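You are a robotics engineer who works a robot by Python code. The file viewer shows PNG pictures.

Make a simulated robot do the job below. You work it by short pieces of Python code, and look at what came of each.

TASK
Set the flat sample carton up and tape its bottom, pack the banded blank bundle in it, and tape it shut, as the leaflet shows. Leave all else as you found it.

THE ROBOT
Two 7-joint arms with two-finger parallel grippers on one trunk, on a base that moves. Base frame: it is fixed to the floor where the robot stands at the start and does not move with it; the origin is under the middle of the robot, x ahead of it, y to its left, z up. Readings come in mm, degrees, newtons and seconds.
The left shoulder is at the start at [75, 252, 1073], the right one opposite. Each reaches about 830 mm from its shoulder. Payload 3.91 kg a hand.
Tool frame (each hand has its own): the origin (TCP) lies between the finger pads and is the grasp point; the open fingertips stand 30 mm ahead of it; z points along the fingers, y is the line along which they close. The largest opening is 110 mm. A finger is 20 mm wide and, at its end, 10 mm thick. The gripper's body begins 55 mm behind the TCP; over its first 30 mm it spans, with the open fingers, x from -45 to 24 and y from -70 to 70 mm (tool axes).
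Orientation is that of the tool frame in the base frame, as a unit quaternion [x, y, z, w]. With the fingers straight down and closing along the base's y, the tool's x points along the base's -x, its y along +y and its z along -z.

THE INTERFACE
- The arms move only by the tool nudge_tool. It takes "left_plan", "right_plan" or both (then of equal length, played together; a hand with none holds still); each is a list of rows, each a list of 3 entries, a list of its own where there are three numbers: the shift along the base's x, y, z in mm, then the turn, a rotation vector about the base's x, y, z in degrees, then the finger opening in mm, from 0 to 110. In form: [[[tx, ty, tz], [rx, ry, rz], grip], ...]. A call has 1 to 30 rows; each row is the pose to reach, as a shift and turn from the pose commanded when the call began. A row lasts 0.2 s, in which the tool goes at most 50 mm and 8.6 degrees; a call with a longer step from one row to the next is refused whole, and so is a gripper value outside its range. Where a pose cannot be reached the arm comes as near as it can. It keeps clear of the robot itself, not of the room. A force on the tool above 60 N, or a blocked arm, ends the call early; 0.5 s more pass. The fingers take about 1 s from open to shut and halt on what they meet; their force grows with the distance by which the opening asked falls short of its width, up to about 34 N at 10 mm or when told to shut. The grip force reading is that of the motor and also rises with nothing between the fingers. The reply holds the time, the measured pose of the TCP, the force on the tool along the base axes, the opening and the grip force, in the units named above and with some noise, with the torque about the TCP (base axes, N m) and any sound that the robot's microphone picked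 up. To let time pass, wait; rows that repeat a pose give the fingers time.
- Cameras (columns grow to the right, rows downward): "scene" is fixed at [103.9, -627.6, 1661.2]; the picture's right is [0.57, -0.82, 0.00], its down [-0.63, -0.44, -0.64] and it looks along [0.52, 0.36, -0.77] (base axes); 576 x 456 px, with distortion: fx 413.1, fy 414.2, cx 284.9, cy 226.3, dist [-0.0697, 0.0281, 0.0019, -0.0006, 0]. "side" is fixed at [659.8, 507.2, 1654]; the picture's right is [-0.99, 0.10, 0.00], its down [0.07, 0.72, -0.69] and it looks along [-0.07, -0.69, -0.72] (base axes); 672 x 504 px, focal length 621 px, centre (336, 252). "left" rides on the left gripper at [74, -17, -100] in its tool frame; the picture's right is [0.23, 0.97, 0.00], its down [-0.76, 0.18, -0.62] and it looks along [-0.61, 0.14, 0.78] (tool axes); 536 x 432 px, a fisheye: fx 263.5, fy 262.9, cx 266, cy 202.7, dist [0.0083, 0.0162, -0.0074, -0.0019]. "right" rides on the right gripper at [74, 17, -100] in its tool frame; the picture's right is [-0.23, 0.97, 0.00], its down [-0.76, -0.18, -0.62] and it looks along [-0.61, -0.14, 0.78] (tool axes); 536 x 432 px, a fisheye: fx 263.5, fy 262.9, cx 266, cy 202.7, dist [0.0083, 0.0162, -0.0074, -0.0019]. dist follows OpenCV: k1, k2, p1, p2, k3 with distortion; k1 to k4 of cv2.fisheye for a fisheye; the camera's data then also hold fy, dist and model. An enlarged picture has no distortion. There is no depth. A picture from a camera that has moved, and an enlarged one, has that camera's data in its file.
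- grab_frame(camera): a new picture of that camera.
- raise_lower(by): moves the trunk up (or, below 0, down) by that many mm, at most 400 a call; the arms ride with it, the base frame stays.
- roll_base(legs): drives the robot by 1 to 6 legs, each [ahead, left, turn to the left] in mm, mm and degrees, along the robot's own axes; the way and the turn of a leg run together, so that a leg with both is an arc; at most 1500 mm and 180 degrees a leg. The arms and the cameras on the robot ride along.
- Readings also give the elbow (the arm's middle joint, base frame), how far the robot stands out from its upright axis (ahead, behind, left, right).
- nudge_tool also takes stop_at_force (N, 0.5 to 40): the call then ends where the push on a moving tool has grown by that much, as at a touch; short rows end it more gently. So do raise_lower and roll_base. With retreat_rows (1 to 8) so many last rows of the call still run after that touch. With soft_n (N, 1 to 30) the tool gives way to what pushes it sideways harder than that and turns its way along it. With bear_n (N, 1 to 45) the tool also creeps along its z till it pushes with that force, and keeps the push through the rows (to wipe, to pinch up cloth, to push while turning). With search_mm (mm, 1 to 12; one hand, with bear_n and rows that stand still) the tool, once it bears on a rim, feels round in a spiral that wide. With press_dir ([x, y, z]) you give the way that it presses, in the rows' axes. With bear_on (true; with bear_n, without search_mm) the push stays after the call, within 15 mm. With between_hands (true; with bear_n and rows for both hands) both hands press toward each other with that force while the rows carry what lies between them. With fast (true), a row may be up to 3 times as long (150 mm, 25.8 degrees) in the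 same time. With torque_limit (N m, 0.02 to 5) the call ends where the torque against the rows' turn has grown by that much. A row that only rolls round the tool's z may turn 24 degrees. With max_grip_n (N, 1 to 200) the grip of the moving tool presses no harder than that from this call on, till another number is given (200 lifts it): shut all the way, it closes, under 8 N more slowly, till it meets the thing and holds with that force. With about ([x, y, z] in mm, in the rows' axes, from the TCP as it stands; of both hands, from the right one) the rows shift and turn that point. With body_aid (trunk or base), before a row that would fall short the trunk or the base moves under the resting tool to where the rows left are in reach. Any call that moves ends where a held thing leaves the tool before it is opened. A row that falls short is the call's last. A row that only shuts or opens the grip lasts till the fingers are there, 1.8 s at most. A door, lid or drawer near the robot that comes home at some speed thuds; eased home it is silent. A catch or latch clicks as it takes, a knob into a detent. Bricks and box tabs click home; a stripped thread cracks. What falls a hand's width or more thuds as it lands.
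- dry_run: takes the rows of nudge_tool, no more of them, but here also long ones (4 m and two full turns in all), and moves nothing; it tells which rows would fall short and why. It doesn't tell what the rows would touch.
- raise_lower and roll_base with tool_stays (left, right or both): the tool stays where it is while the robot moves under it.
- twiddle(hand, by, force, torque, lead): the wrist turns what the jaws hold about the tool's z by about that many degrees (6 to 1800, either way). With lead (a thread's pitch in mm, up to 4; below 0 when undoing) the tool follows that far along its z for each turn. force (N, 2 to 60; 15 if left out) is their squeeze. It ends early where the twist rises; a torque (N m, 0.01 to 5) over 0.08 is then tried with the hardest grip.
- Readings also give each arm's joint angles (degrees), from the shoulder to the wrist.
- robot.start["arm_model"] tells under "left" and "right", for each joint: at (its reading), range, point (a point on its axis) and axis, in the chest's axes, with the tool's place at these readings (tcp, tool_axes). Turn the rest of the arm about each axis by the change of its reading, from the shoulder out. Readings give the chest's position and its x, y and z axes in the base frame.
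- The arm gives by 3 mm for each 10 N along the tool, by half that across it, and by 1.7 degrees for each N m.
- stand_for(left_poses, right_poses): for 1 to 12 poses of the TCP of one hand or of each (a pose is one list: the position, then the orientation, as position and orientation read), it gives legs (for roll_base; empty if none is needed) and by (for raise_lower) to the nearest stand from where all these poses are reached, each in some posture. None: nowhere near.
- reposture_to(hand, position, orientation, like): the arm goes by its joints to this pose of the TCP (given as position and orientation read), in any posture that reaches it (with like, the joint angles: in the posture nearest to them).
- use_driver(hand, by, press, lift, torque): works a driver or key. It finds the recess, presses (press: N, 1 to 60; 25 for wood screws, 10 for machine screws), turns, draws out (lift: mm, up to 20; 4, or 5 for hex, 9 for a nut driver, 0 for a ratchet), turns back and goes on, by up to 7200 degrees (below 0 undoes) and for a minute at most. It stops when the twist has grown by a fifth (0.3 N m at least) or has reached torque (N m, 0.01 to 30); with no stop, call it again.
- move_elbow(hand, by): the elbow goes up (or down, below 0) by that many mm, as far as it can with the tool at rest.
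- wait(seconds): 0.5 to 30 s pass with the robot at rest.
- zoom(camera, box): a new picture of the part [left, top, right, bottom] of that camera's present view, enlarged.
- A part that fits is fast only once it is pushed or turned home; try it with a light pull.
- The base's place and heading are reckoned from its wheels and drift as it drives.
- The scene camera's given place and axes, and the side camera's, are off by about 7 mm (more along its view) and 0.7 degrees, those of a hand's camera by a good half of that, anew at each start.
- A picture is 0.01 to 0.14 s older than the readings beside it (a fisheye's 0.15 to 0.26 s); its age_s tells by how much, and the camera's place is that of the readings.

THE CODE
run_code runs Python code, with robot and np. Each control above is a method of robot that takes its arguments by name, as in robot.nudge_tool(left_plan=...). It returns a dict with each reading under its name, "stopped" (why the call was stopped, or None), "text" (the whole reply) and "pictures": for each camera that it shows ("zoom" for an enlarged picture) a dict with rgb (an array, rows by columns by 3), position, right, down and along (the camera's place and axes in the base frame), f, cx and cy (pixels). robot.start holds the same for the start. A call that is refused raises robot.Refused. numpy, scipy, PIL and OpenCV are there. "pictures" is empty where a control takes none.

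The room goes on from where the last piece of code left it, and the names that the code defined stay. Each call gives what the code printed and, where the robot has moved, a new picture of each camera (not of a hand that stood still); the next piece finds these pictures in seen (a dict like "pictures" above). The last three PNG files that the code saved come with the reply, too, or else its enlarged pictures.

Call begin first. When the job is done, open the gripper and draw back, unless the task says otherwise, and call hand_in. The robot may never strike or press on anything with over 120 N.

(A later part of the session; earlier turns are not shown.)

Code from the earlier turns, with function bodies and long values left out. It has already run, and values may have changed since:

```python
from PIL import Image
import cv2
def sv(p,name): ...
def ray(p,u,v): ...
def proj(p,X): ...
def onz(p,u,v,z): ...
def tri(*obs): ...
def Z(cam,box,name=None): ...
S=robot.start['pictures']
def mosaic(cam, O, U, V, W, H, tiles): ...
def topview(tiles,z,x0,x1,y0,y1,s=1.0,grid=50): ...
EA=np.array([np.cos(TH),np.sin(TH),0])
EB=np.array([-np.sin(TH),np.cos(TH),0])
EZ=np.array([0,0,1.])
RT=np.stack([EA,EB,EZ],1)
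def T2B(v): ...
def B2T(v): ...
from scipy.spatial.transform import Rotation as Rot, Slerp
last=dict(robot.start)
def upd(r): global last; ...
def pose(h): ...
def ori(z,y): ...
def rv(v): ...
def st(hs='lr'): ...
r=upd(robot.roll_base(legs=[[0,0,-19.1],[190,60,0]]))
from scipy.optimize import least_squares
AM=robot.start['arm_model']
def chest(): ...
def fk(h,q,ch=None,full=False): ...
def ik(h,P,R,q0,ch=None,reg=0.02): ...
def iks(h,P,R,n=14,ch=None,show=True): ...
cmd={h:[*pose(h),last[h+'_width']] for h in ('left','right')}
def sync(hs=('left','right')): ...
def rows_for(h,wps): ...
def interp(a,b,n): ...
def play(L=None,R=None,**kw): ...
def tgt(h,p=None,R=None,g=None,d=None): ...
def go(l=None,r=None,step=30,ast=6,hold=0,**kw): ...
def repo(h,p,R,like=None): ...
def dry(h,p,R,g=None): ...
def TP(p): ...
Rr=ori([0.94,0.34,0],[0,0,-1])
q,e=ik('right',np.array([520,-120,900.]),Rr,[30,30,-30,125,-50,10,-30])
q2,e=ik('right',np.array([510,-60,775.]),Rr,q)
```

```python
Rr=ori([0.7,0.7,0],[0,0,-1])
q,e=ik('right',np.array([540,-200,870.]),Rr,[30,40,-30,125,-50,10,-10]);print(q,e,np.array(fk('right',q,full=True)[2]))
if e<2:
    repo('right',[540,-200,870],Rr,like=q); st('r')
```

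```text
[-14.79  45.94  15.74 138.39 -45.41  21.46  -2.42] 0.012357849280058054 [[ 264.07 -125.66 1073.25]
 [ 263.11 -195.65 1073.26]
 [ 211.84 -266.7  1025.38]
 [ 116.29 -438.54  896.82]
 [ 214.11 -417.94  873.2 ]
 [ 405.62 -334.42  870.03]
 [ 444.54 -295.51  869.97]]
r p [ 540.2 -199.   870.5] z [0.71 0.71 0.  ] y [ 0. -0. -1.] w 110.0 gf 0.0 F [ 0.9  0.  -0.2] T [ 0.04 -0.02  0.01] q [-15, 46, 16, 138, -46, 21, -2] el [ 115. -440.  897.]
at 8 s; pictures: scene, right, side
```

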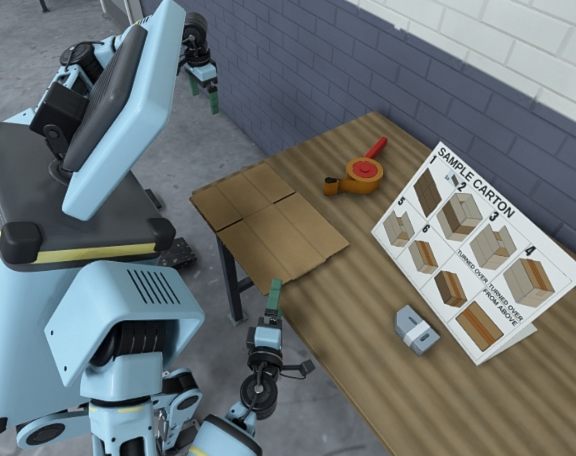

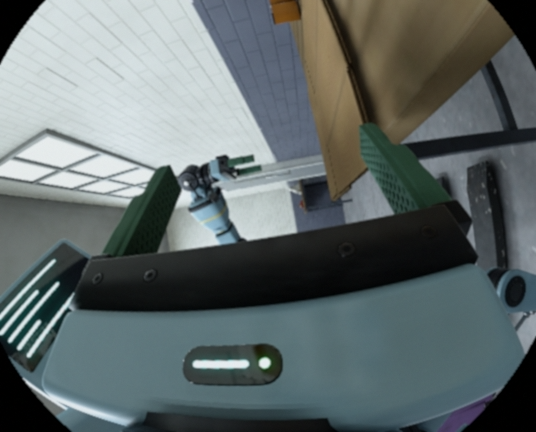

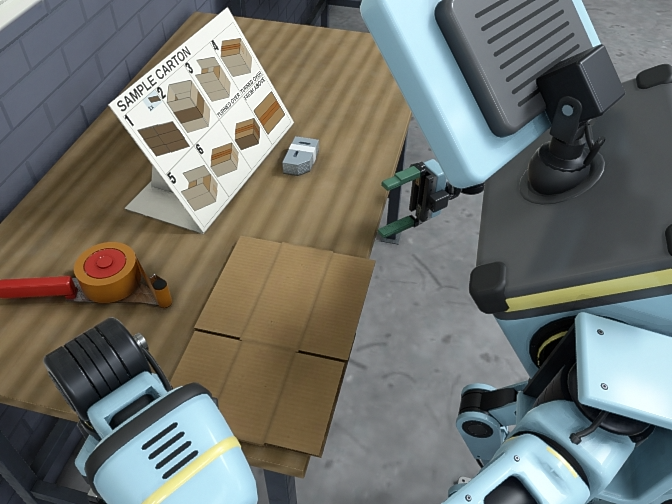

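```python
go(r=dict(p=[510,-40,795],R=ori([0.96,0.28,0],[0,0,-1])),hold=2); st('r')
def view(p,center,up,fov,W=900,H=600,name=None):
    # virtual upright pinhole view from camera p (table frame) toward center
    p=TP(p);al=np.array(center,float)-p['position'];al/=np.linalg.norm(al)
    rt=np.cross(al,up);rt/=np.linalg.norm(rt);dn=np.cross(al,rt);f=W/2/np.tan(np.radians(fov/2))
    O=p['position']+al*f-rt*W/2-dn*H/2
    im=mosaic(None,O,rt,dn,W,H,[p])
    v=dict(rgb=im,position=T2B(p['position']),right=T2B(rt),down=T2B(dn),along=T2B(al),f=f,cx=W/2,cy=H/2)
    if name: sv(v,name)
    return v
def G(cam): return robot.grab_frame(camera=cam)['pictures'][cam]
p=G('right'); print(TP(p)['position'])
v1=view(p,[580,40,780],[0,0,1],100,name='a.png')
q=proj(p,T2B([578,50,780]))[0]; print(q)
z=Z('right',[q[0]-60,q[1]-60,q[0]+60,q[1]+60]); v2=view(z,[578,50,780],[0,0,1],24,name='b.png')
```

```text
r p [507.7 -42.4 793.9] z [0.96 0.28 0.  ] y [ 0.  0. -1.] w 110.0 gf 0.2 F [ 0.5 -0.3  0. ] T [-0.01  0.01  0.01] q [-7, 18, -34, 135, -90, -20, -9] el [  78. -280.  807.]
["right joints allow a turn about the tool's z of: [180.0, -160.0]"]
[ 433.61 -141.93  776.7 ]
[298.35 191.77]
at 10 s; pictures: scene, right, side, a.png, b.png
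```

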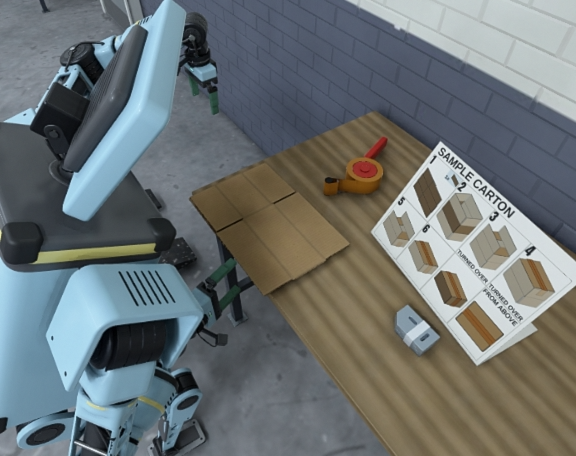

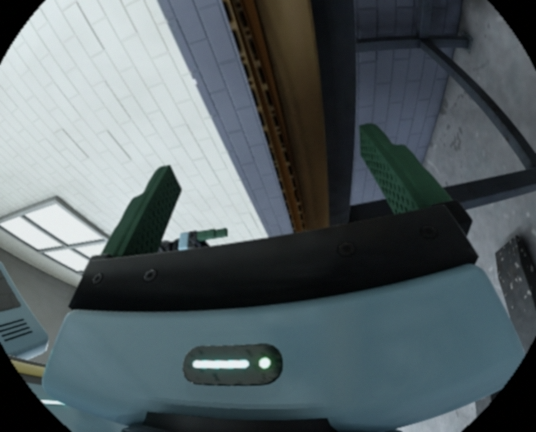

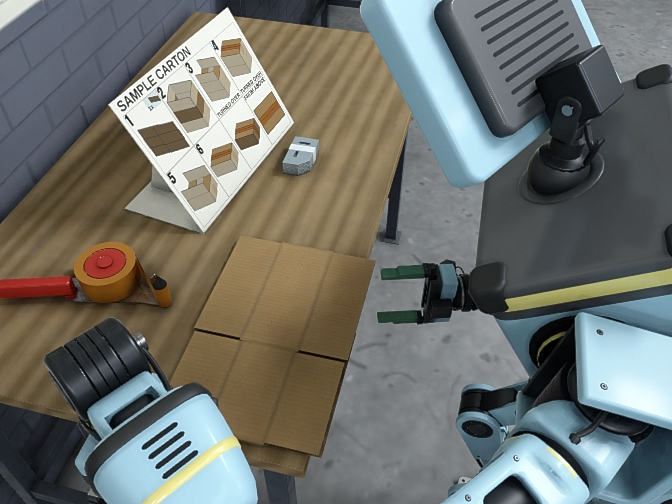

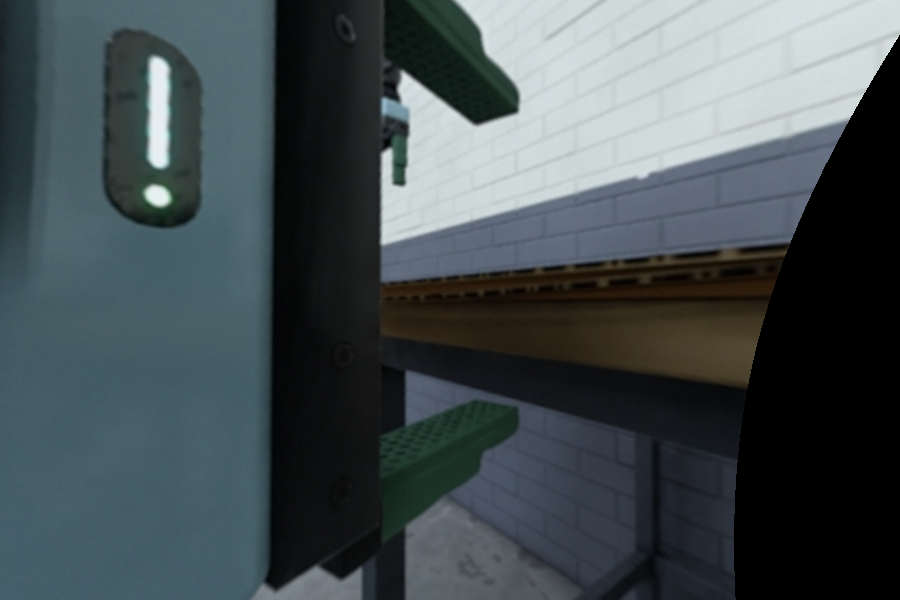

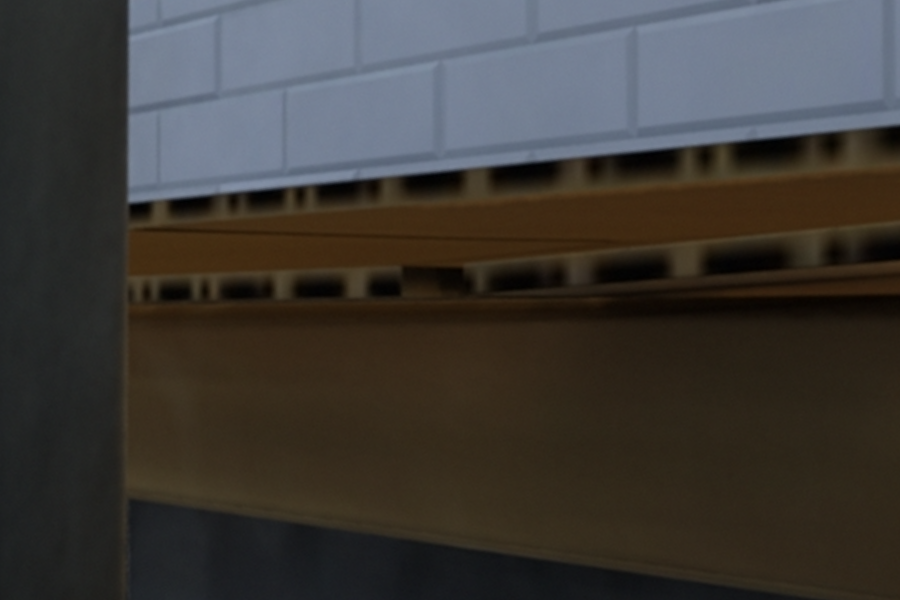

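```python
RLd=ori([0,0,-1],[1,0,0]); RRd=ori([0,0,-1],[-1,0,0])
iks('left',[712,310,830],RLd,n=12); print(); iks('right',[712,-150,830],RRd,n=12); print(); iks('right',[712,20,960],RRd,n=12)
CAL={'scene':[],'side':[]}
def finger_pts(h,s,z0=-50):
    P,R=pose(h);w=max(last[h+'_width'],0)/2
    return np.array([P+R@np.array([x,s*y,z]) for x in(-10,10) for y in (w,w+10) for z in (z0,30)]), P+R@np.array([0,s*(w+5),25])
def calib_obs(hs=('left','right'),name='a.png',cams=('scene','side')):
    ims=[]
    for cam in cams:
        for h in hs:
            for s in (-1,1):
                pts,tip=finger_pts(h,s)
                c=proj(S[cam],T2B(tip))[0]; H,W=S[cam]['rgb'].shape[:2]
                if not(20<c[0]<W-20 and 20<c[1]<H-20): continue
                bw,bh=W/12,H/12
                z=Z(cam,[max(0,c[0]-bw),max(0,c[1]-bh),min(W,c[0]+bw),min(H,c[1]+bh)])
                im=np.asarray(z['rgb']).astype(np.uint8);f=im.astype(float)
                m=((f[...,1]>f[...,0]*1.25+3)&(f[...,1]>f[...,2]*1.08)).astype(np.float32)
                q=proj(z,T2B(pts.T).T);t=proj(z,T2B(tip))[0]
                sc=z['f']/np.linalg.norm(T2B(tip)-z['position'])
                M=np.zeros(m.shape,np.uint8);cv2.fillConvexPoly(M,cv2.convexHull((q*16).astype(np.int32)),1,shift=4)
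                r=int(19*sc);x0,y0=int(t[0])-r,int(t[1])-r
                if x0<0 or y0<0 or x0+2*r>m.shape[1] or y0+2*r>m.shape[0]: continue
                Tm=M[y0:y0+2*r,x0:x0+2*r].astype(np.float32)
                res=cv2.matchTemplate(m,Tm,cv2.TM_SQDIFF)
                yy,xx=np.mgrid[:res.shape[0],:res.shape[1]];res[np.hypot(xx-x0,yy-y0)>28*sc]=1e9
                j,i=np.unravel_index(res.argmin(),res.shape);err=res[j,i]/Tm.sum();d=np.array([i-x0,j-y0])
                ok=err<0.22
                print(cam,h,s,'shift mm',(d/sc).round(1),'err %.2f'%err,ok)
                if ok: CAL[cam].append((T2B(tip),ray(z,*(t+d))[1],last['robot x, y, heading']))
                im=im.copy();cv2.polylines(im,[cv2.convexHull((q+d).astype(np.int32))],True,(255,0,0) if not ok else (255,255,0),1)
                cc=(t+d).astype(int);ims.append(cv2.getRectSubPix(im,(200,200),(float(cc[0]),float(cc[1]))))
    if ims and name: Image.fromarray(np.hstack(ims)).save(name)
calib_obs()
```

```text
margin 7 [-33, 140, 45, 103, -75, 59, 142] elbow [ 523.  503. 1170.]
  margin 2 [-27, 145, 36, 103, 111, -53, -41] elbow [ 527.  482. 1197.]
  margin 0 [-26, 147, 33, 103, 114, -50, -42] elbow [ 528.  473. 1207.]
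  margin 0 [154, 33, -147, 103, -66, 51, 138] elbow [ 528.  474. 1206.]
  margin 0 [79, 37, -39, 103, -120, 115, 135] elbow [491. 492. 904.]

  margin 0 [-37, 147, 50, 101, -75, 61, 147] elbow [ 539. -362. 1163.]
  margin 0 [83, 30, -45, 101, 59, -115, -41] elbow [ 507. -350.  904.]
  margin 0 [-37, 147, 50, 101, 105, -61, -33] elbow [ 539. -362. 1163.]
  margin 0 [83, 30, -45, 101, -121, 115, 139] elbow [ 507. -350.  904.]
  margin 0 [154, 23, -147, 101, -60, 47, 140] elbow [ 540. -313. 1218.]

  margin 0 [111, 11, -62, 87, 77, -115, -19] elbow [ 591. -236. 1026.]
  margin 0 [111, 11, -62, 87, -103, 115, 161] elbow [ 591. -236. 1026.]
  margin 0 [111, 11, -62, 87, -103, 115, 161] elbow [ 591. -236. 1026.]
  margin 0 [170, -6, -147, 87, -21, 55, 131] elbow [ 501. -147. 1302.]
  margin 0 [111, 11, -62, 87, 77, -115, -19] elbow [ 591. -236. 1026.]
scene left -1 shift mm [-4.1  1.5] err 0.08 True
scene left 1 shift mm [-5.   2.8] err 0.08 True
scene right -1 shift mm [-0.8 -0.8] err 0.04 True
scene right 1 shift mm [-1.8  0.4] err 0.05 True
side left -1 shift mm [ -3.  -27.8] err 1.00 False
side right -1 shift mm [-10.5   7.3] err 0.07 True
side right 1 shift mm [-10.7   7.6] err 0.08 True
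at 10 s; pictures: a.png
```

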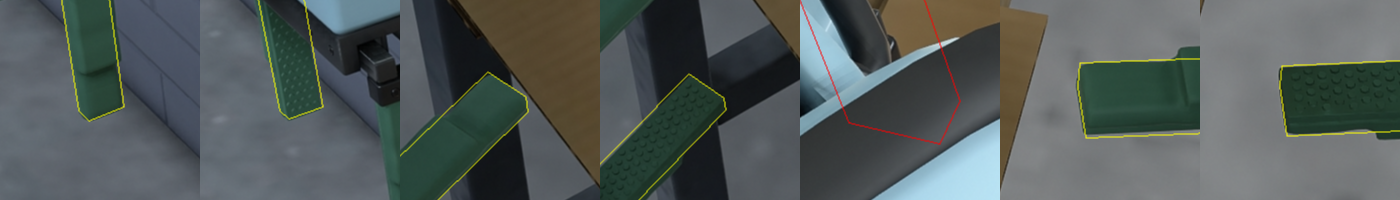

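```python
upd(robot.raise_lower(by=150)); sync(); st(); print(chest(), last['trunk travel left (down, up)'],last['stands out'])
calib_obs()
iks('left',[712,310,830],RLd,n=12); print(); iks('right',[712,-150,830],RRd,n=12); print(); iks('right',[712,20,960],RRd,n=12);
```

```text
l p [ 735.6  429.1 1139.1] z [-0. -0. -1.] y [ 0.01  1.   -0.  ] w 110.1 gf 0.0 F [ 0.1  0.6 -0.9] T [-0.03 -0.01  0.01] q [102, 49, -70, 77, -95, 108, -153] el [ 461.  540. 1238.]
r p [509.6 -39.8 944.1] z [0.96 0.28 0.  ] y [ 0. -0. -1.] w 110.0 gf 0.2 F [ 0.   0.  -0.1] T [-0.    0.01  0.02] q [-6, 28, -44, 130, -76, -34, -11] el [ 128. -329.  939.]
(array([ 197.84,   57.61, 1237.4 ]), array([[ 0.97,  0.01,  0.24],
       [-0.01,  1.  , -0.  ],
       [-0.24, -0.  ,  0.97]])) [-486.0, 28.0] [590.0, 280.0, 559.0, 463.0]
scene left -1 shift mm [-1.   2.5] err 0.09 True
scene left 1 shift mm [-1.6  3.8] err 0.09 True
scene right -1 shift mm [-0.4  1.1] err 0.05 True
scene right 1 shift mm [-1.6  2.4] err 0.04 True
side left -1 shift mm [ -2.2 -27.9] err 1.00 False
side left 1 shift mm [-6.7 11.7] err 0.03 True
side right -1 shift mm [-8.7  7.9] err 0.06 True
side right 1 shift mm [-8.6  8.6] err 0.08 True
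  margin 30 [65, 35, -63, 78, 59, -85, -53] elbow [ 454.  475. 1060.]
  margin 19 [53, 27, -39, 78, 42, -96, -62] elbow [ 432.  438. 1008.]
  margin 17 [51, 25, -36, 78, 39, -98, -63] elbow [ 429.  431. 1001.]
  margin 9 [46, 16, -21, 78, -155, 104, 108] elbow [417. 390. 974.]
  margin 0 [111, 23, -147, 78, -64, 40, 130] elbow [ 535.  422. 1246.]

  margin 28 [66, 28, -64, 75, 57, -87, -50] elbow [ 462. -328. 1054.]
  margin 18 [55, 20, -43, 75, 40, -97, -59] elbow [ 439. -294. 1007.]
  margin 16 [52, 17, -36, 75, 34, -99, -62] elbow [ 432. -278.  994.]
  margin 11 [47, 8, -21, 75, 18, -104, -72] elbow [ 419. -233.  971.]
  margin 6 [48, 10, -24, 75, -158, 104, 110] elbow [ 421. -244.  975.]

  margin 13 [79, 8, -65, 74, 59, -102, -34] elbow [ 521. -218. 1102.]
  margin 7 [72, 4, -53, 74, 48, -108, -39] elbow [ 507. -197. 1072.]
  margin 0 [65, -3, -39, 74, 31, -115, -48] elbow [ 487. -163. 1043.]
  margin 0 [126, -6, -147, 74, -38, 49, 136] elbow [ 528. -145. 1335.]
  margin 0 [65, -3, -39, 74, 31, -115, -48] elbow [ 487. -163. 1043.]
at 12 s; pictures: scene, right, left, side, a.png
```

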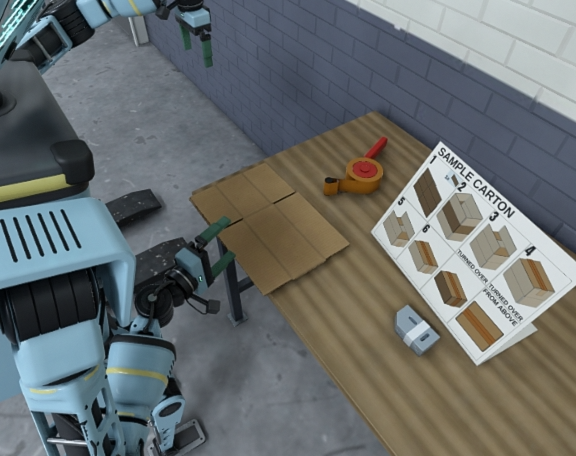

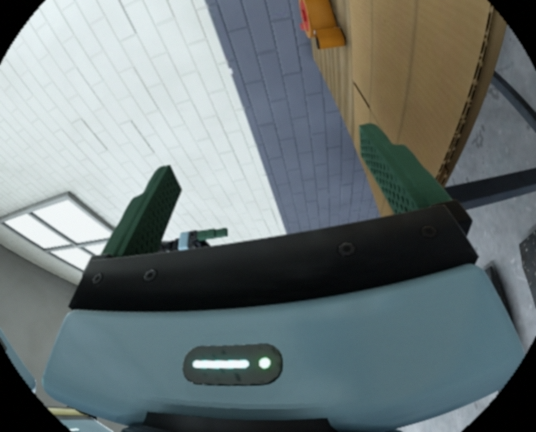

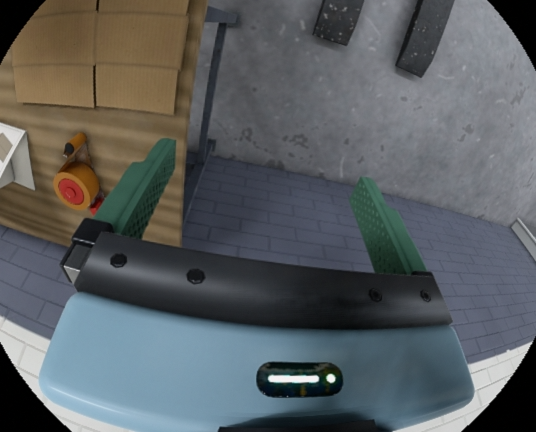

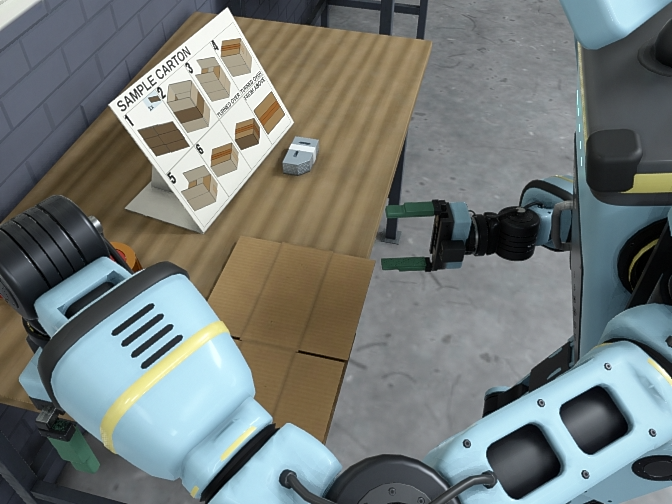

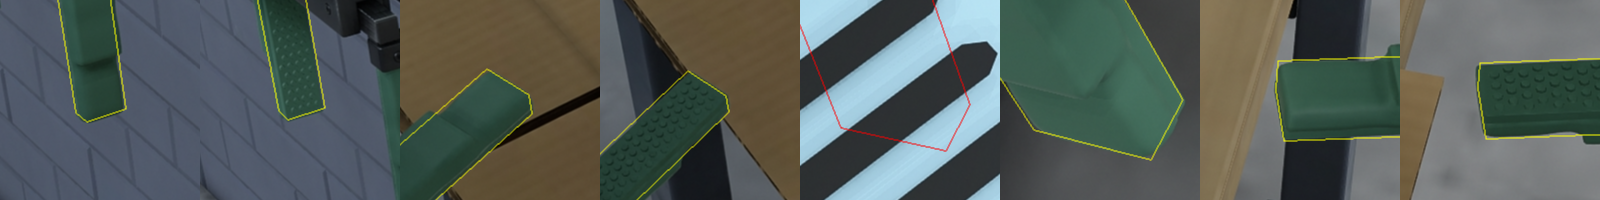

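```python
q,e=ik('right',np.array([712,-170,900.]),RRd,[66,28,-64,75,57,-87,-50]);print(q,e)
repo('right',[712,-170,900],RRd,like=q)
calib_obs(('right',),'a.png')
q,e=ik('left',np.array([712,330,900.]),RLd,[65,35,-63,78,59,-85,-53]);print(q,e)
try: repo('left',[712,330,900],RLd,like=q)
except robot.Refused as ex: print(ex)
st()
calib_obs(('left',),'b.png')
```

```text
[ 70.1   32.42 -61.29  83.18  60.98 -94.56 -48.44] 0.0015950624250204153
scene right -1 shift mm [ -2.8 -27.9] err 1.00 False
scene right 1 shift mm [16.4  4.2] err 1.00 False
side right -1 shift mm [-13.9   6.1] err 0.12 True
side right 1 shift mm [-11.4   6. ] err 0.07 True
[ 68.8   39.92 -60.36  85.03  63.45 -92.64 -51.69] 0.001426944843520946
l p [713.1 329.  899.8] z [ 0. -0. -1.] y [ 1. -0.  0.] w 110.1 gf 0.1 F [-0.2  0.9 -0.7] T [ 0.01 -0.03 -0.07] q [69, 40, -60, 85, 64, -92, -52] el [ 455.  501. 1089.]
r p [ 711.6 -169.7  900.2] z [-0.  0. -1.] y [-1.  0.  0.] w 110.0 gf 0.0 F [ 0.  -0.7 -0.3] T [-0.04  0.02 -0.01] q [69, 32, -60, 83, 60, -95, -49] el [ 467. -352. 1077.]
scene left -1 shift mm [-5.1  1. ] err 0.09 True
scene left 1 shift mm [-4.2  1.6] err 0.10 True
side left -1 shift mm [ -1.4 -28. ] err 1.00 False
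side left 1 shift mm [-10.3  13. ] err 0.17 True
at 22 s; pictures: scene, right, left, side, a.png, b.png
```

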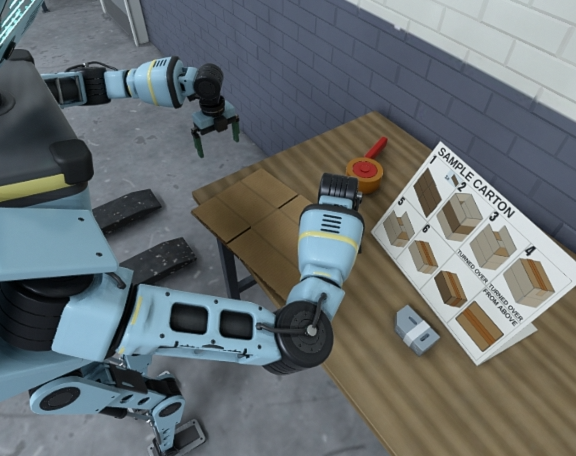

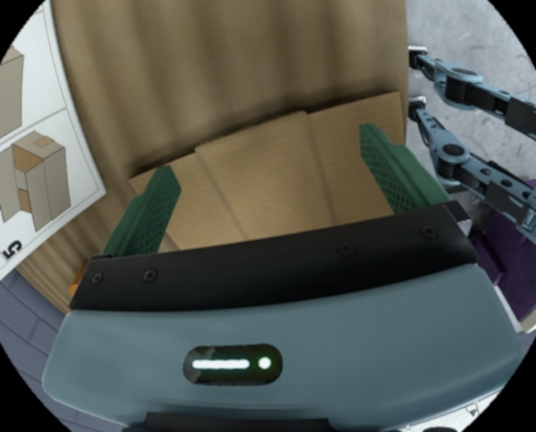

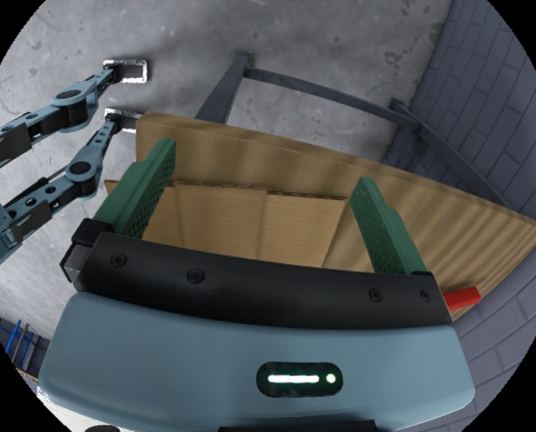

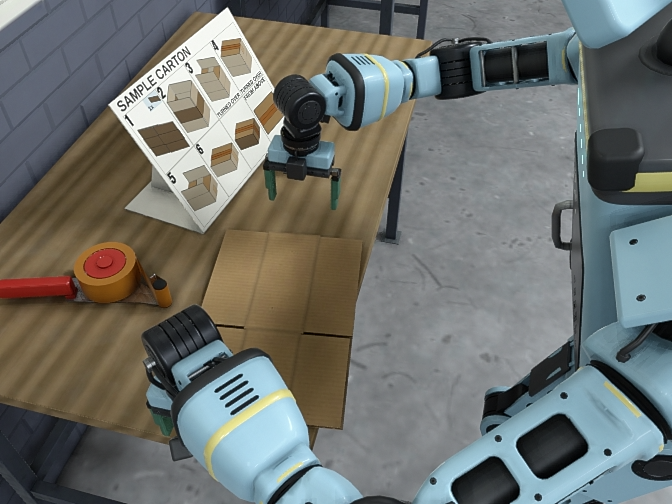

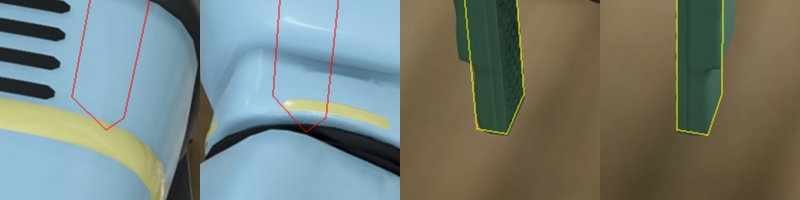

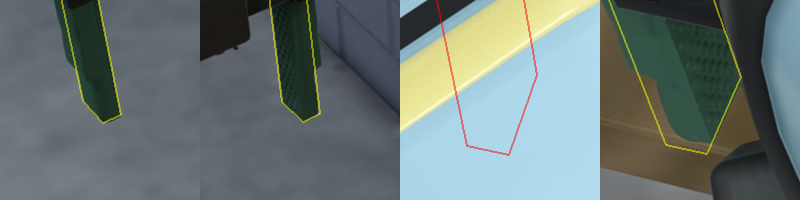

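```python
def hand_pts(w=110):
    P=[[x,s*y,z] for s in(-1,1) for x in(-10,10) for y in (w/2,w/2+12) for z in (30,-55)]
    P+=[[x,y,z] for x in(-45,24) for y in(-70,70) for z in(-55,-110)]+[[95,y,z] for y in(-35,35) for z in(-85,-120)]
    return np.array(P,float)
def sweep(h,q0,q1,w=110):
    lo=[]
    for t in np.linspace(0,1,21):
        P,R=fk(h,np.array(q0)*(1-t)+np.array(q1)*t);X=P+hand_pts(w)@R.T;lo.append(X[X[:,2].argmin()])
    lo=np.array(lo);return lo[lo[:,2].argmin()]
print(sweep('right',[-6,28,-44,130,-76,-34,-11],last['right_joint angles']))
print(sweep('left',[102,49,-70,77,-95,108,-153],last['left_joint angles']))
print(last['text'])
def fitcal(cam):
    c=S[cam];obs=CAL[cam];o=np.array(c['position'])
    def f(x):
        R=Rot.from_rotvec(x[3:]/1000).as_matrix();res=[]
        for X,d,_ in obs:
            dd=R@d;v=X-(o+x[:3]);res+=list(v-dd*(v@dd))
        return np.r_[np.array(res)/1.0,x[:3]/8,x[3:]/14]
    s=least_squares(f,np.zeros(6),loss='soft_l1');print(cam,s.x,'res',np.linalg.norm(s.fun[:-6].reshape(-1,3),axis=1).round(1))
    return s.x[:3],Rot.from_rotvec(s.x[3:]/1000).as_matrix()
COR={c:fitcal(c) for c in CAL}
def fix(p,cam):
    if cam not in COR: return p
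    t,R=COR[cam];q=dict(p);q['position']=np.array(p['position'])+t
    for k in('right','down','along'): q[k]=R@np.array(p[k])
    return q
def ZC(cam,box,name=None): return fix(Z(cam,box,name),cam)
def GC(cam): return fix(G(cam),cam)
def ttop(tiles,z,a0,a1,b0,b1,s=0.6,grid=50,name=None):
    O=T2B([a1,b1,z]);W=int((b1-b0)/s);H=int((a1-a0)/s)
    im=mosaic(None,O,-EB*s,-EA*s,W,H,tiles)
    for x in range(int(np.ceil(a0/grid))*grid,int(a1)+1,grid):
        v=int(round((a1-x)/s)); cv2.putText(im,str(x),(2,v+4),0,0.4,(255,255,0),1)
        for y in range(int(np.ceil(b0/grid))*grid,int(b1)+1,grid):
            cv2.drawMarker(im,(int(round((b1-y)/s)),v),(0,255,255),cv2.MARKER_CROSS,5,1)
    for y in range(int(np.ceil(b0/grid))*grid,int(b1)+1,grid):
        cv2.putText(im,str(y),(int((b1-y)/s)-12,12),0,0.4,(255,255,0),1)
    if name: Image.fromarray(im).save(name)
    return im
ttop([GC('side')],783,520,960,-200,350,name='a.png');ttop([GC('scene')],783,520,960,-200,350,name='b.png');
```

```text
[ 646.05 -105.7   745.33]
[645.26 340.34 869.02]
clock: 22.2
left_position: [781.5, 77.5, 899.8]
left_orientation: [0.815, 0.579, 0.0, 0.002]
left_wrist_force: [0.1, 0.9, -0.7]
left_torque: [0.0, -0.03, -0.07]
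left_width: 110.1
left_grip_force: 0.1
left_joint angles: [68.8, 40.1, -60.5, 85.0, 63.7, -92.3, -51.9]
left_elbow: [593.5, 324.6, 1089.2]
right_position: [616.9, -393.2, 900.2]
right_orientation: [-0.58, 0.815, 0.002, 0.001]
right_wrist_force: [-0.2, -0.7, -0.3]
right_torque: [-0.03, 0.03, -0.01]
right_width: 110.0
right_grip_force: 0.0
right_joint angles: [69.3, 32.1, -60.3, 83.0, 60.3, -94.9, -48.8]
right_elbow: [326.6, -485.2, 1076.9]
trunk travel left (down, up): [-486.0, 28.0]
robot x, y, heading: [201.3, -7.0, -19.7]
stands out: [595.0, 280.0, 526.0, 487.0]
chest position: [205.4, -10.8, 1237.5]
chest axes: [[0.9131, -0.3303, -0.2392], [0.3402, 0.9404, 0.0], [0.2249, -0.0814, 0.971]]
scene [-7.37  5.14  4.08 -6.22 -5.21 -6.63] res [0.8 0.9 1.5 0.6 1.1 1.5 0.3 1.7 1.5 0.4]
side [  4.17 -11.24   0.99   1.9    9.38 -11.06] res [0.7 0.4 1.1 0.8 1.5 1.  0.9 1.4]
at 22 s; pictures: a.png, b.png
```

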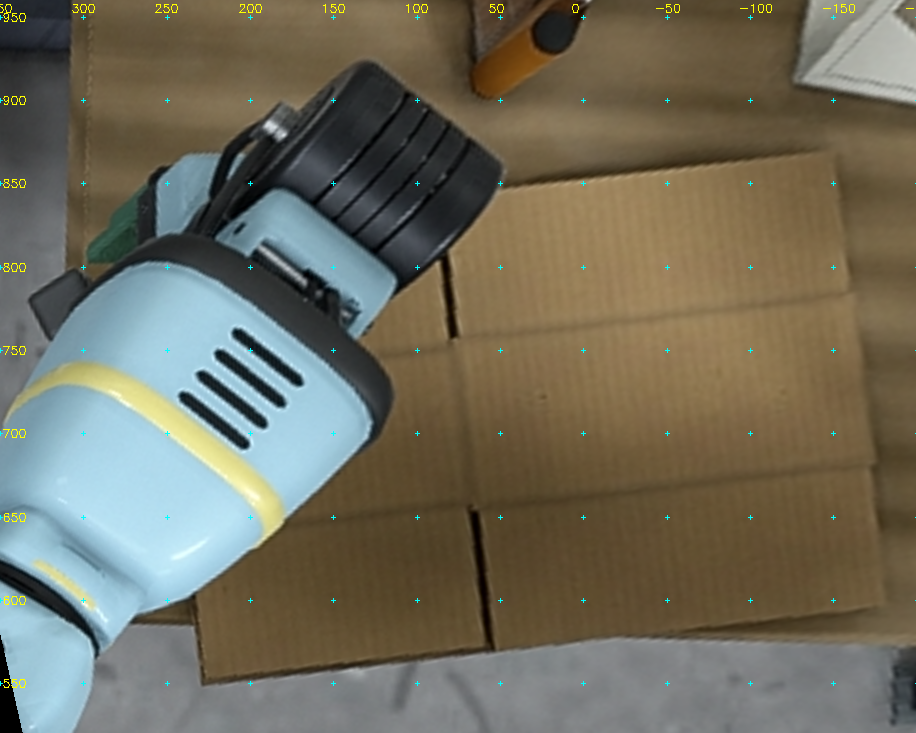

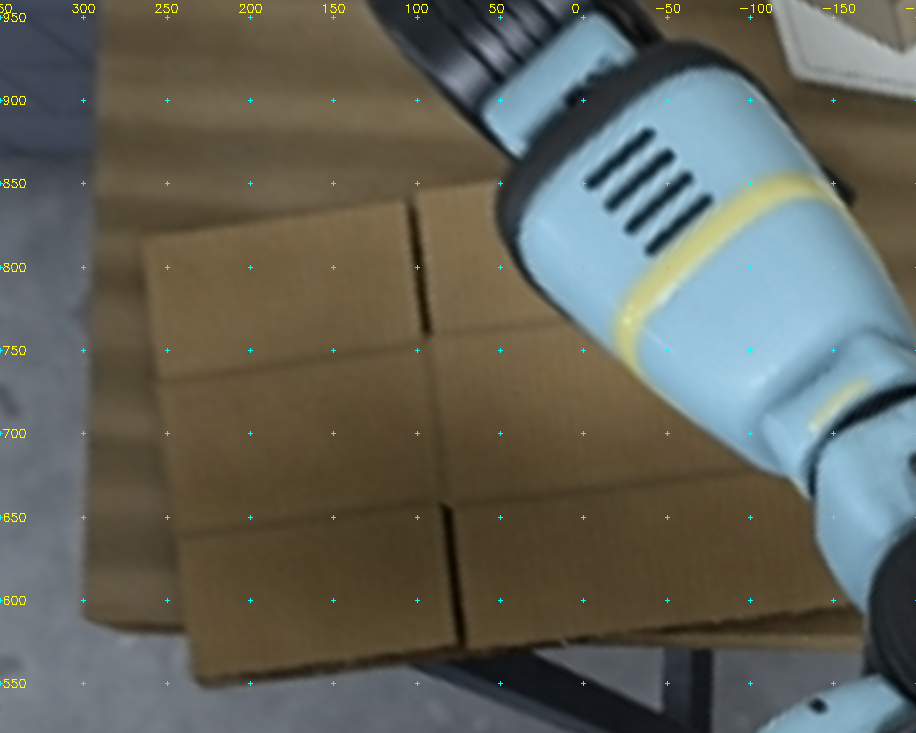

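```python
yaw=6.7; Rz=rv([0,0,yaw]); ca=Rz[:,0]; cb=Rz[:,1]
A0=np.array([684,244,0.]);C0=np.array([732,-169,0.])
go(l=dict(p=A0+cb*24+[0,0,830],R=Rz@RLd,g=56),r=dict(p=C0-cb*24+[0,0,830],R=Rz@RRd,g=56),hold=2)
go(l=dict(d=[0,0,-35]),step=3,stop_at_force=3); st('l')
go(l=dict(d=[0,0,4]))
go(r=dict(d=[0,0,-35]),step=3,stop_at_force=3); st('r')
go(r=dict(d=[0,0,4]),hold=2); st()
```

```text
l p [681.6 269.3 809.8] z [-0.  0. -1.] y [ 0.99  0.12 -0.  ] w 55.9 gf 0.1 F [-0.5  0.2 -0.1] T [-0.02 -0.02 -0.01] q [61, 33, -64, 84, 55, -85, -39] el [ 446.  465. 1043.]
STOPPED stopped in row 9 (left hand): the force on the tool changed by as much as was asked; the commanded pose now lies on the row's line, as far along as the tool got
["left joints allow a turn about the tool's z of: [140.0, -260.0]", "stopped in row 9 (left hand): the force on the tool changed by as much as was asked; the commanded pose now lies on the row's line, as far along as the tool got"]
r p [ 734.  -192.9  810.7] z [-0. -0. -1.] y [-0.99 -0.12  0.  ] w 55.8 gf 0.0 F [-1.1  0.1  0.1] T [ 0.01  0.   -0.02] q [66, 28, -63, 65, 57, -83, -66] el [ 465. -328. 1056.]
STOPPED stopped in row 9 (right hand): the force on the tool changed by as much as was asked; the commanded pose now lies on the row's line, as far along as the tool got
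["right joints allow a turn about the tool's z of: [280.0, -110.0]", "stopped in row 9 (right hand): the force on the tool changed by as much as was asked; the commanded pose now lies on the row's line, as far along as the tool got"]
l p [680.3 269.3 814.5] z [-0. -0. -1.] y [ 0.99  0.12 -0.  ] w 56.0 gf 0.2 F [-0.6  0.1  0.8] T [-0.    0.03 -0.01] q [61, 33, -64, 84, 56, -86, -39] el [ 446.  466. 1043.]
r p [ 735.2 -193.9  815. ] z [-0. -0. -1.] y [-0.99 -0.12  0.  ] w 55.7 gf 0.1 F [0.8 0.2 0. ] T [ 0.    0.02 -0.01] q [66, 28, -63, 66, 57, -83, -65] el [ 463. -328. 1058.]
["right joints allow a turn about the tool's z of: [280.0, -110.0]"]
at 29 s; pictures: scene, right, left, side
```

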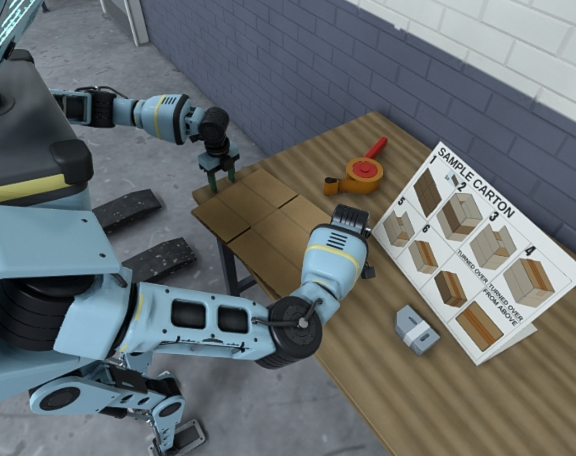

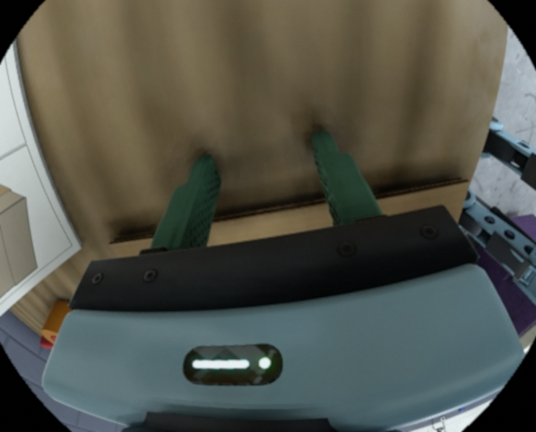

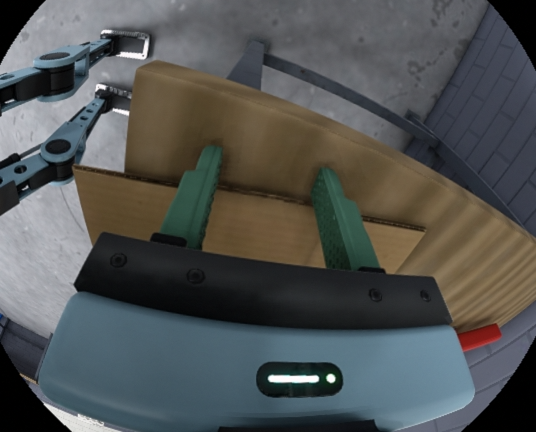

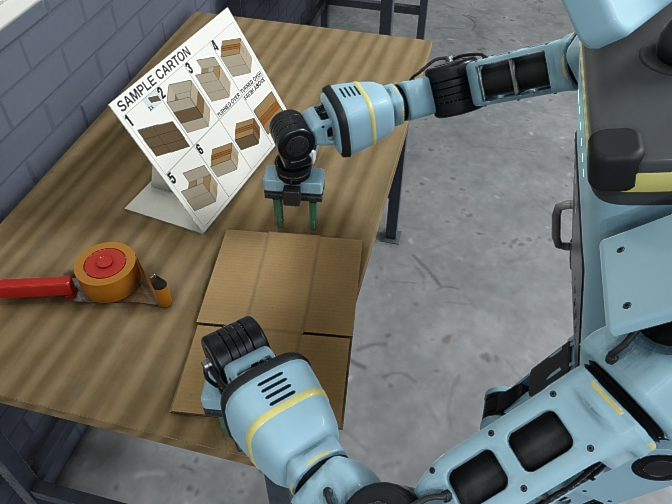

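```python
def st(hs='lr'):
    for h in ('left','right'):
        if h[0] not in hs: continue
        p,R=pose(h)
        print(h[0],'p',p.round(1),'z',R[:,2].round(2),'y',R[:,1].round(2),'w',last[h+'_width'],'gf',last[h+'_grip_force'],'F',B2T(last[h+'_wrist_force']).round(1),'T',B2T(last[h+'_torque']).round(2),'q',np.round(last[h+'_joint angles']).astype(int).tolist())
    if last.get('stopped'): print('STOPPED',last['stopped'][:160])
    ex=[l for l in last['text'].split('\n') if not l.startswith(('clock','left_','right_','trunk travel','robot x','stands out','chest ','at ','stopped in')) and 'joints allow a turn' not in l]
    if ex: print(ex)
def F(h): return B2T(last[h+'_wrist_force']).round(1)
go(l=dict(p=A0+cb*11+[0,0,811],R=Rz@RLd),r=dict(p=C0-cb*16+[0,0,811.5],R=Rz@RRd),step=5,hold=2); st()
go(r=dict(d=cb*16),step=2,stop_at_force=4); 
upd(robot.wait(seconds=0.6)); st()
```

```text
l p [681.1 255.2 810.6] z [-0.  0. -1.] y [ 0.99  0.12 -0.  ] w 56.0 gf 0.0 F [-0.1  0.7  0. ] T [ 0.01  0.01 -0.03] q [61, 31, -64, 83, 55, -86, -38]
r p [ 734.7 -185.6  810.7] z [-0. -0. -1.] y [-0.99 -0.12  0.  ] w 55.7 gf 0.1 F [-0.4 -0.3  0.2] T [ 0.01 -0.01 -0.01] q [66, 27, -63, 65, 57, -83, -65]
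l p [681.8 255.2 811.3] z [-0.  0. -1.] y [ 0.99  0.12 -0.  ] w 56.0 gf 0.1 F [-0.9  2.6  0. ] T [ 0.06  0.   -0.03] q [61, 31, -64, 83, 55, -86, -38]
r p [ 733.2 -171.8  811.1] z [ 0.   -0.01 -1.  ] y [-0.99 -0.11  0.  ] w 55.6 gf 0.0 F [ 0.2 -3.   0.5] T [-0.09 -0.01  0.04] q [66, 26, -63, 66, 56, -84, -63]
at 33 s; pictures: scene, right, left, side
```

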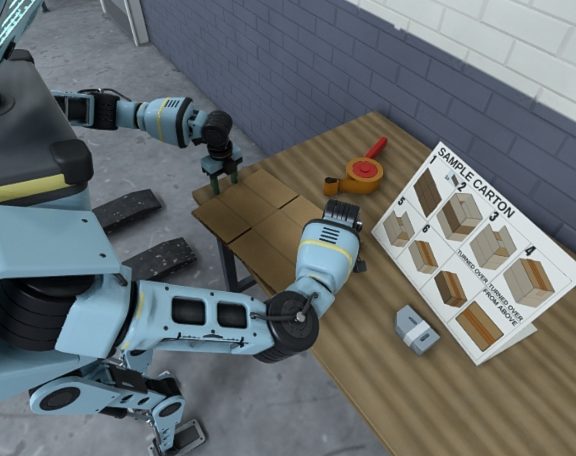

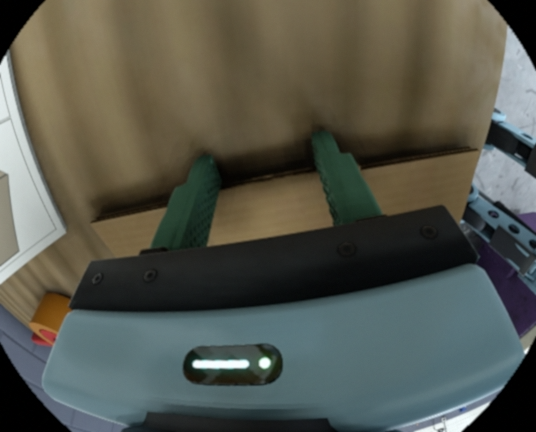

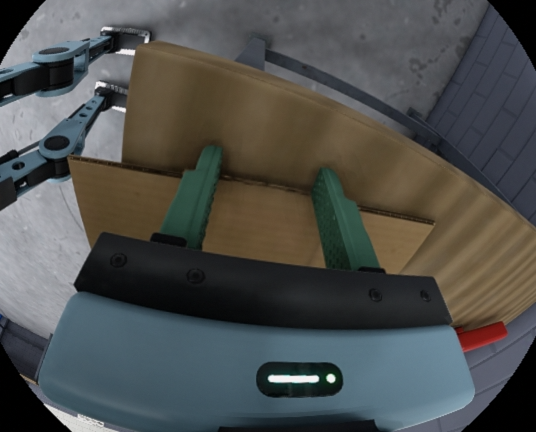

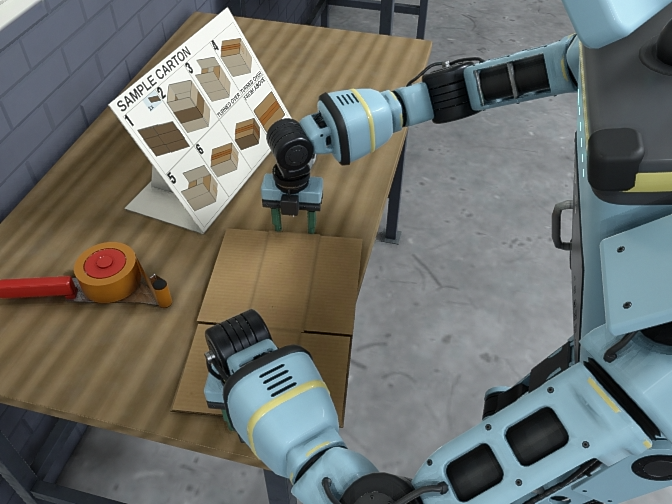

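```python
Wc=171.;Lc=238.
Pr0=cmd['right'][0].copy()
def arcC(th,pre=2.0):
    t=np.radians(th);t0=np.radians(2.5)
    return Pr0+cb*(Wc*(np.cos(t0)-np.cos(t))+pre)+EZ*Wc*(np.sin(t)-np.sin(t0))
go(r=dict(p=arcC(2.5)),hold=2); print(F('left'),F('right'))
for a0,a1 in ((2.5,10),(10,20),(20,30)):
    ok=play(R=[(arcC(t),Rz@RRd,56) for t in list(np.linspace(a0,a1,6)[1:])+[a1]*3],stop_at_force=25); print(a1,F('left'),F('right'),last['stopped'])
    if not ok: break
```

```text
[-0.3  4.6  0.4] [ 0.5 -5.2  1.5]
10 [-1.5  5.4  0.3] [ 0.7 -6.6  0.4] None
20 [-1.3  6.4  0.1] [ 0.7 -6.1  0.1] None
30 [-0.5  8.2  0.2] [ 1.1 -8.4  2.4] None
at 40 s; pictures: scene, right, side
```

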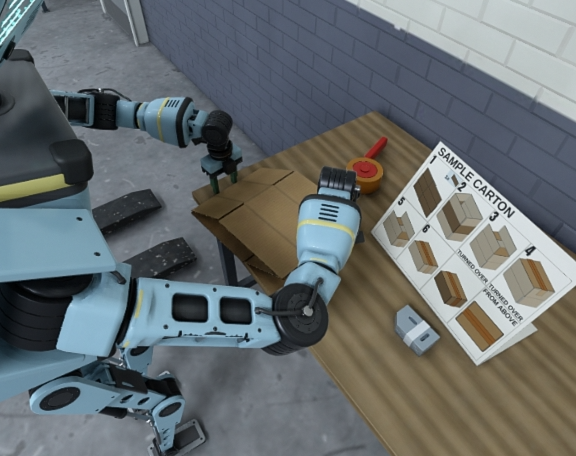

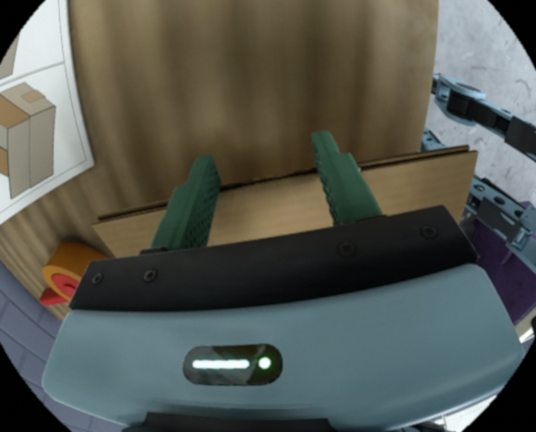

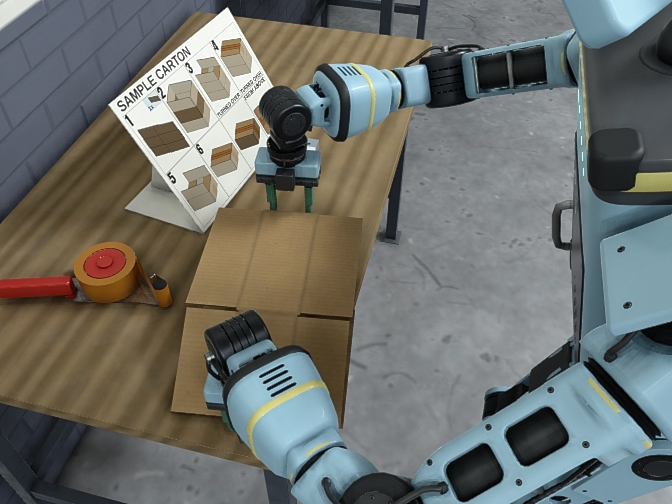

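```python
def arc_to(a0,a1,pre=2.0,n=6):
    ok=play(R=[(arcC(t,pre),Rz@RRd,56) for t in list(np.linspace(a0,a1,n)[1:])+[a1]*3],stop_at_force=25); print(a1,F('left'),F('right'),last['stopped']); return ok
arc_to(30,40) and arc_to(40,50)
Ein0=cmd['left'][0]+cmd['left'][1]@np.array([-10,0,30.])
def lpose(al,inw=0.):
    a=np.radians(al);R=ori(-np.cos(a)*EZ-np.sin(a)*cb,ca)
    E=Ein0.copy()-cb*inw;E[2]=781+20*np.sin(a)
    return (E-R@np.array([-10,0,30.]),R,56)
for al in (20,45,75):
    P,R,_=lpose(al);print(al,ik('left',P,R,last['left_joint angles']))
play(L=[lpose(a,a/45*8) for a in list(np.linspace(0,45,16)[1:])+[45]*2]); st()
```

```text
40 [-0.3  8.2  0.4] [ 0.4 -9.4  4.7] None
50 [ 0.3  4.7 -0.7] [ 1.2 -5.   3.1] None
20 (array([ 53.63,  37.83, -54.5 ,  84.54,  67.95, -72.63, -49.69]), np.float64(0.004617462639004545))
45 (array([ 41.18,  36.37, -36.05,  76.82,  87.71, -67.16, -74.75]), np.float64(0.012263132590653127))
75 (array([  37.49,   22.81,  -14.04,   51.72,  103.97,  -82.4 , -105.19]), np.float64(0.020448452676579503))
l p [680.8 266.3 808.3] z [ 0.09 -0.7  -0.71] y [0.99 0.12 0.  ] w 56.0 gf 0.2 F [-1.   3.6 -1.3] T [0.07 0.05 0.03] q [44, 39, -43, 78, 91, -63, -74]
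r p [ 725.  -108.1  935.6] z [-0.    0.01 -1.  ] y [-0.99 -0.12  0.  ] w 55.8 gf 0.0 F [ 0.5 -2.9  2.6] T [-0.04  0.07  0.07] q [74, 24, -60, 80, 60, -100, -51]
at 47 s; pictures: scene, right, left, side
```

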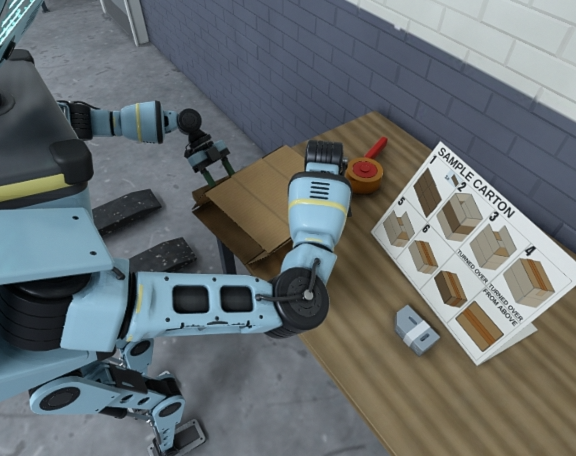

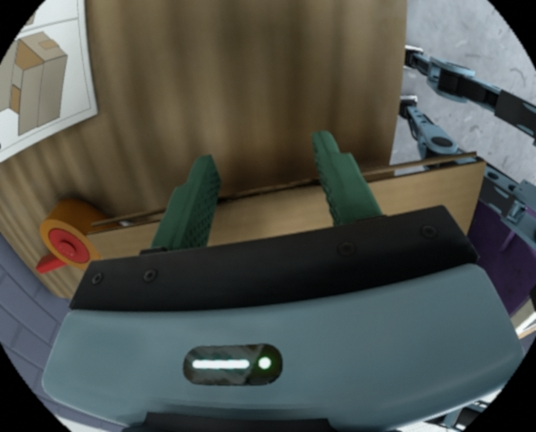

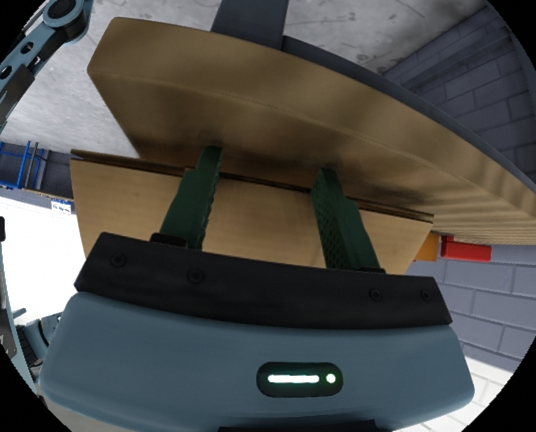

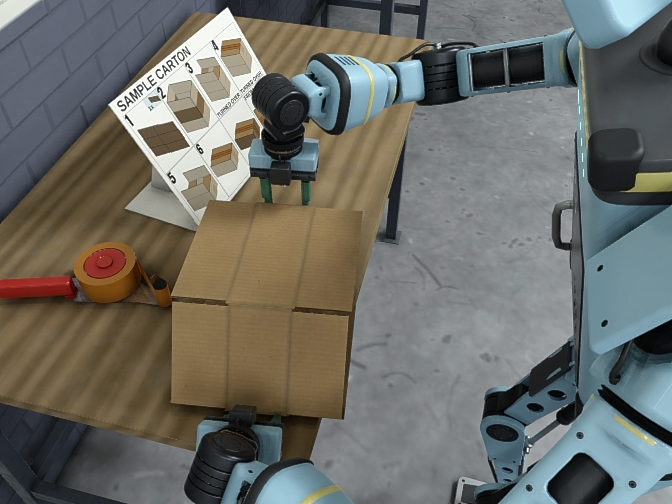

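```python
arc_to(50,62,pre=4) and arc_to(62,75,pre=6)
play(L=[lpose(a,8) for a in list(np.linspace(45,65,8)[1:])+[65]*2]); st()
arc_to(75,90,pre=8)
```

```text
62 [-1.6  1.8 -0.3] [ 0.5 -1.6  1.1] None
75 [-0.2  1.7 -1.9] [ 0.3 -2.4 -0.3] None
l p [680.3 267.4 803.1] z [ 0.11 -0.9  -0.42] y [0.99 0.12 0.  ] w 56.0 gf 0.0 F [-1.1  0.4 -0.7] T [ 0.01 -0.02  0.  ] q [39, 32, -32, 63, 110, -69, -97]
r p [716.4 -38.  969. ] z [-0.    0.01 -1.  ] y [-0.99 -0.11  0.  ] w 55.8 gf 0.1 F [-0.1 -1.1  0.3] T [-0.03 -0.03 -0.02] q [77, 15, -60, 79, 60, -104, -44]
90 [ 0.3  0.3 -1. ] [ 1.3 -0.6  0.2] None
at 57 s; pictures: scene, right, left, side
```

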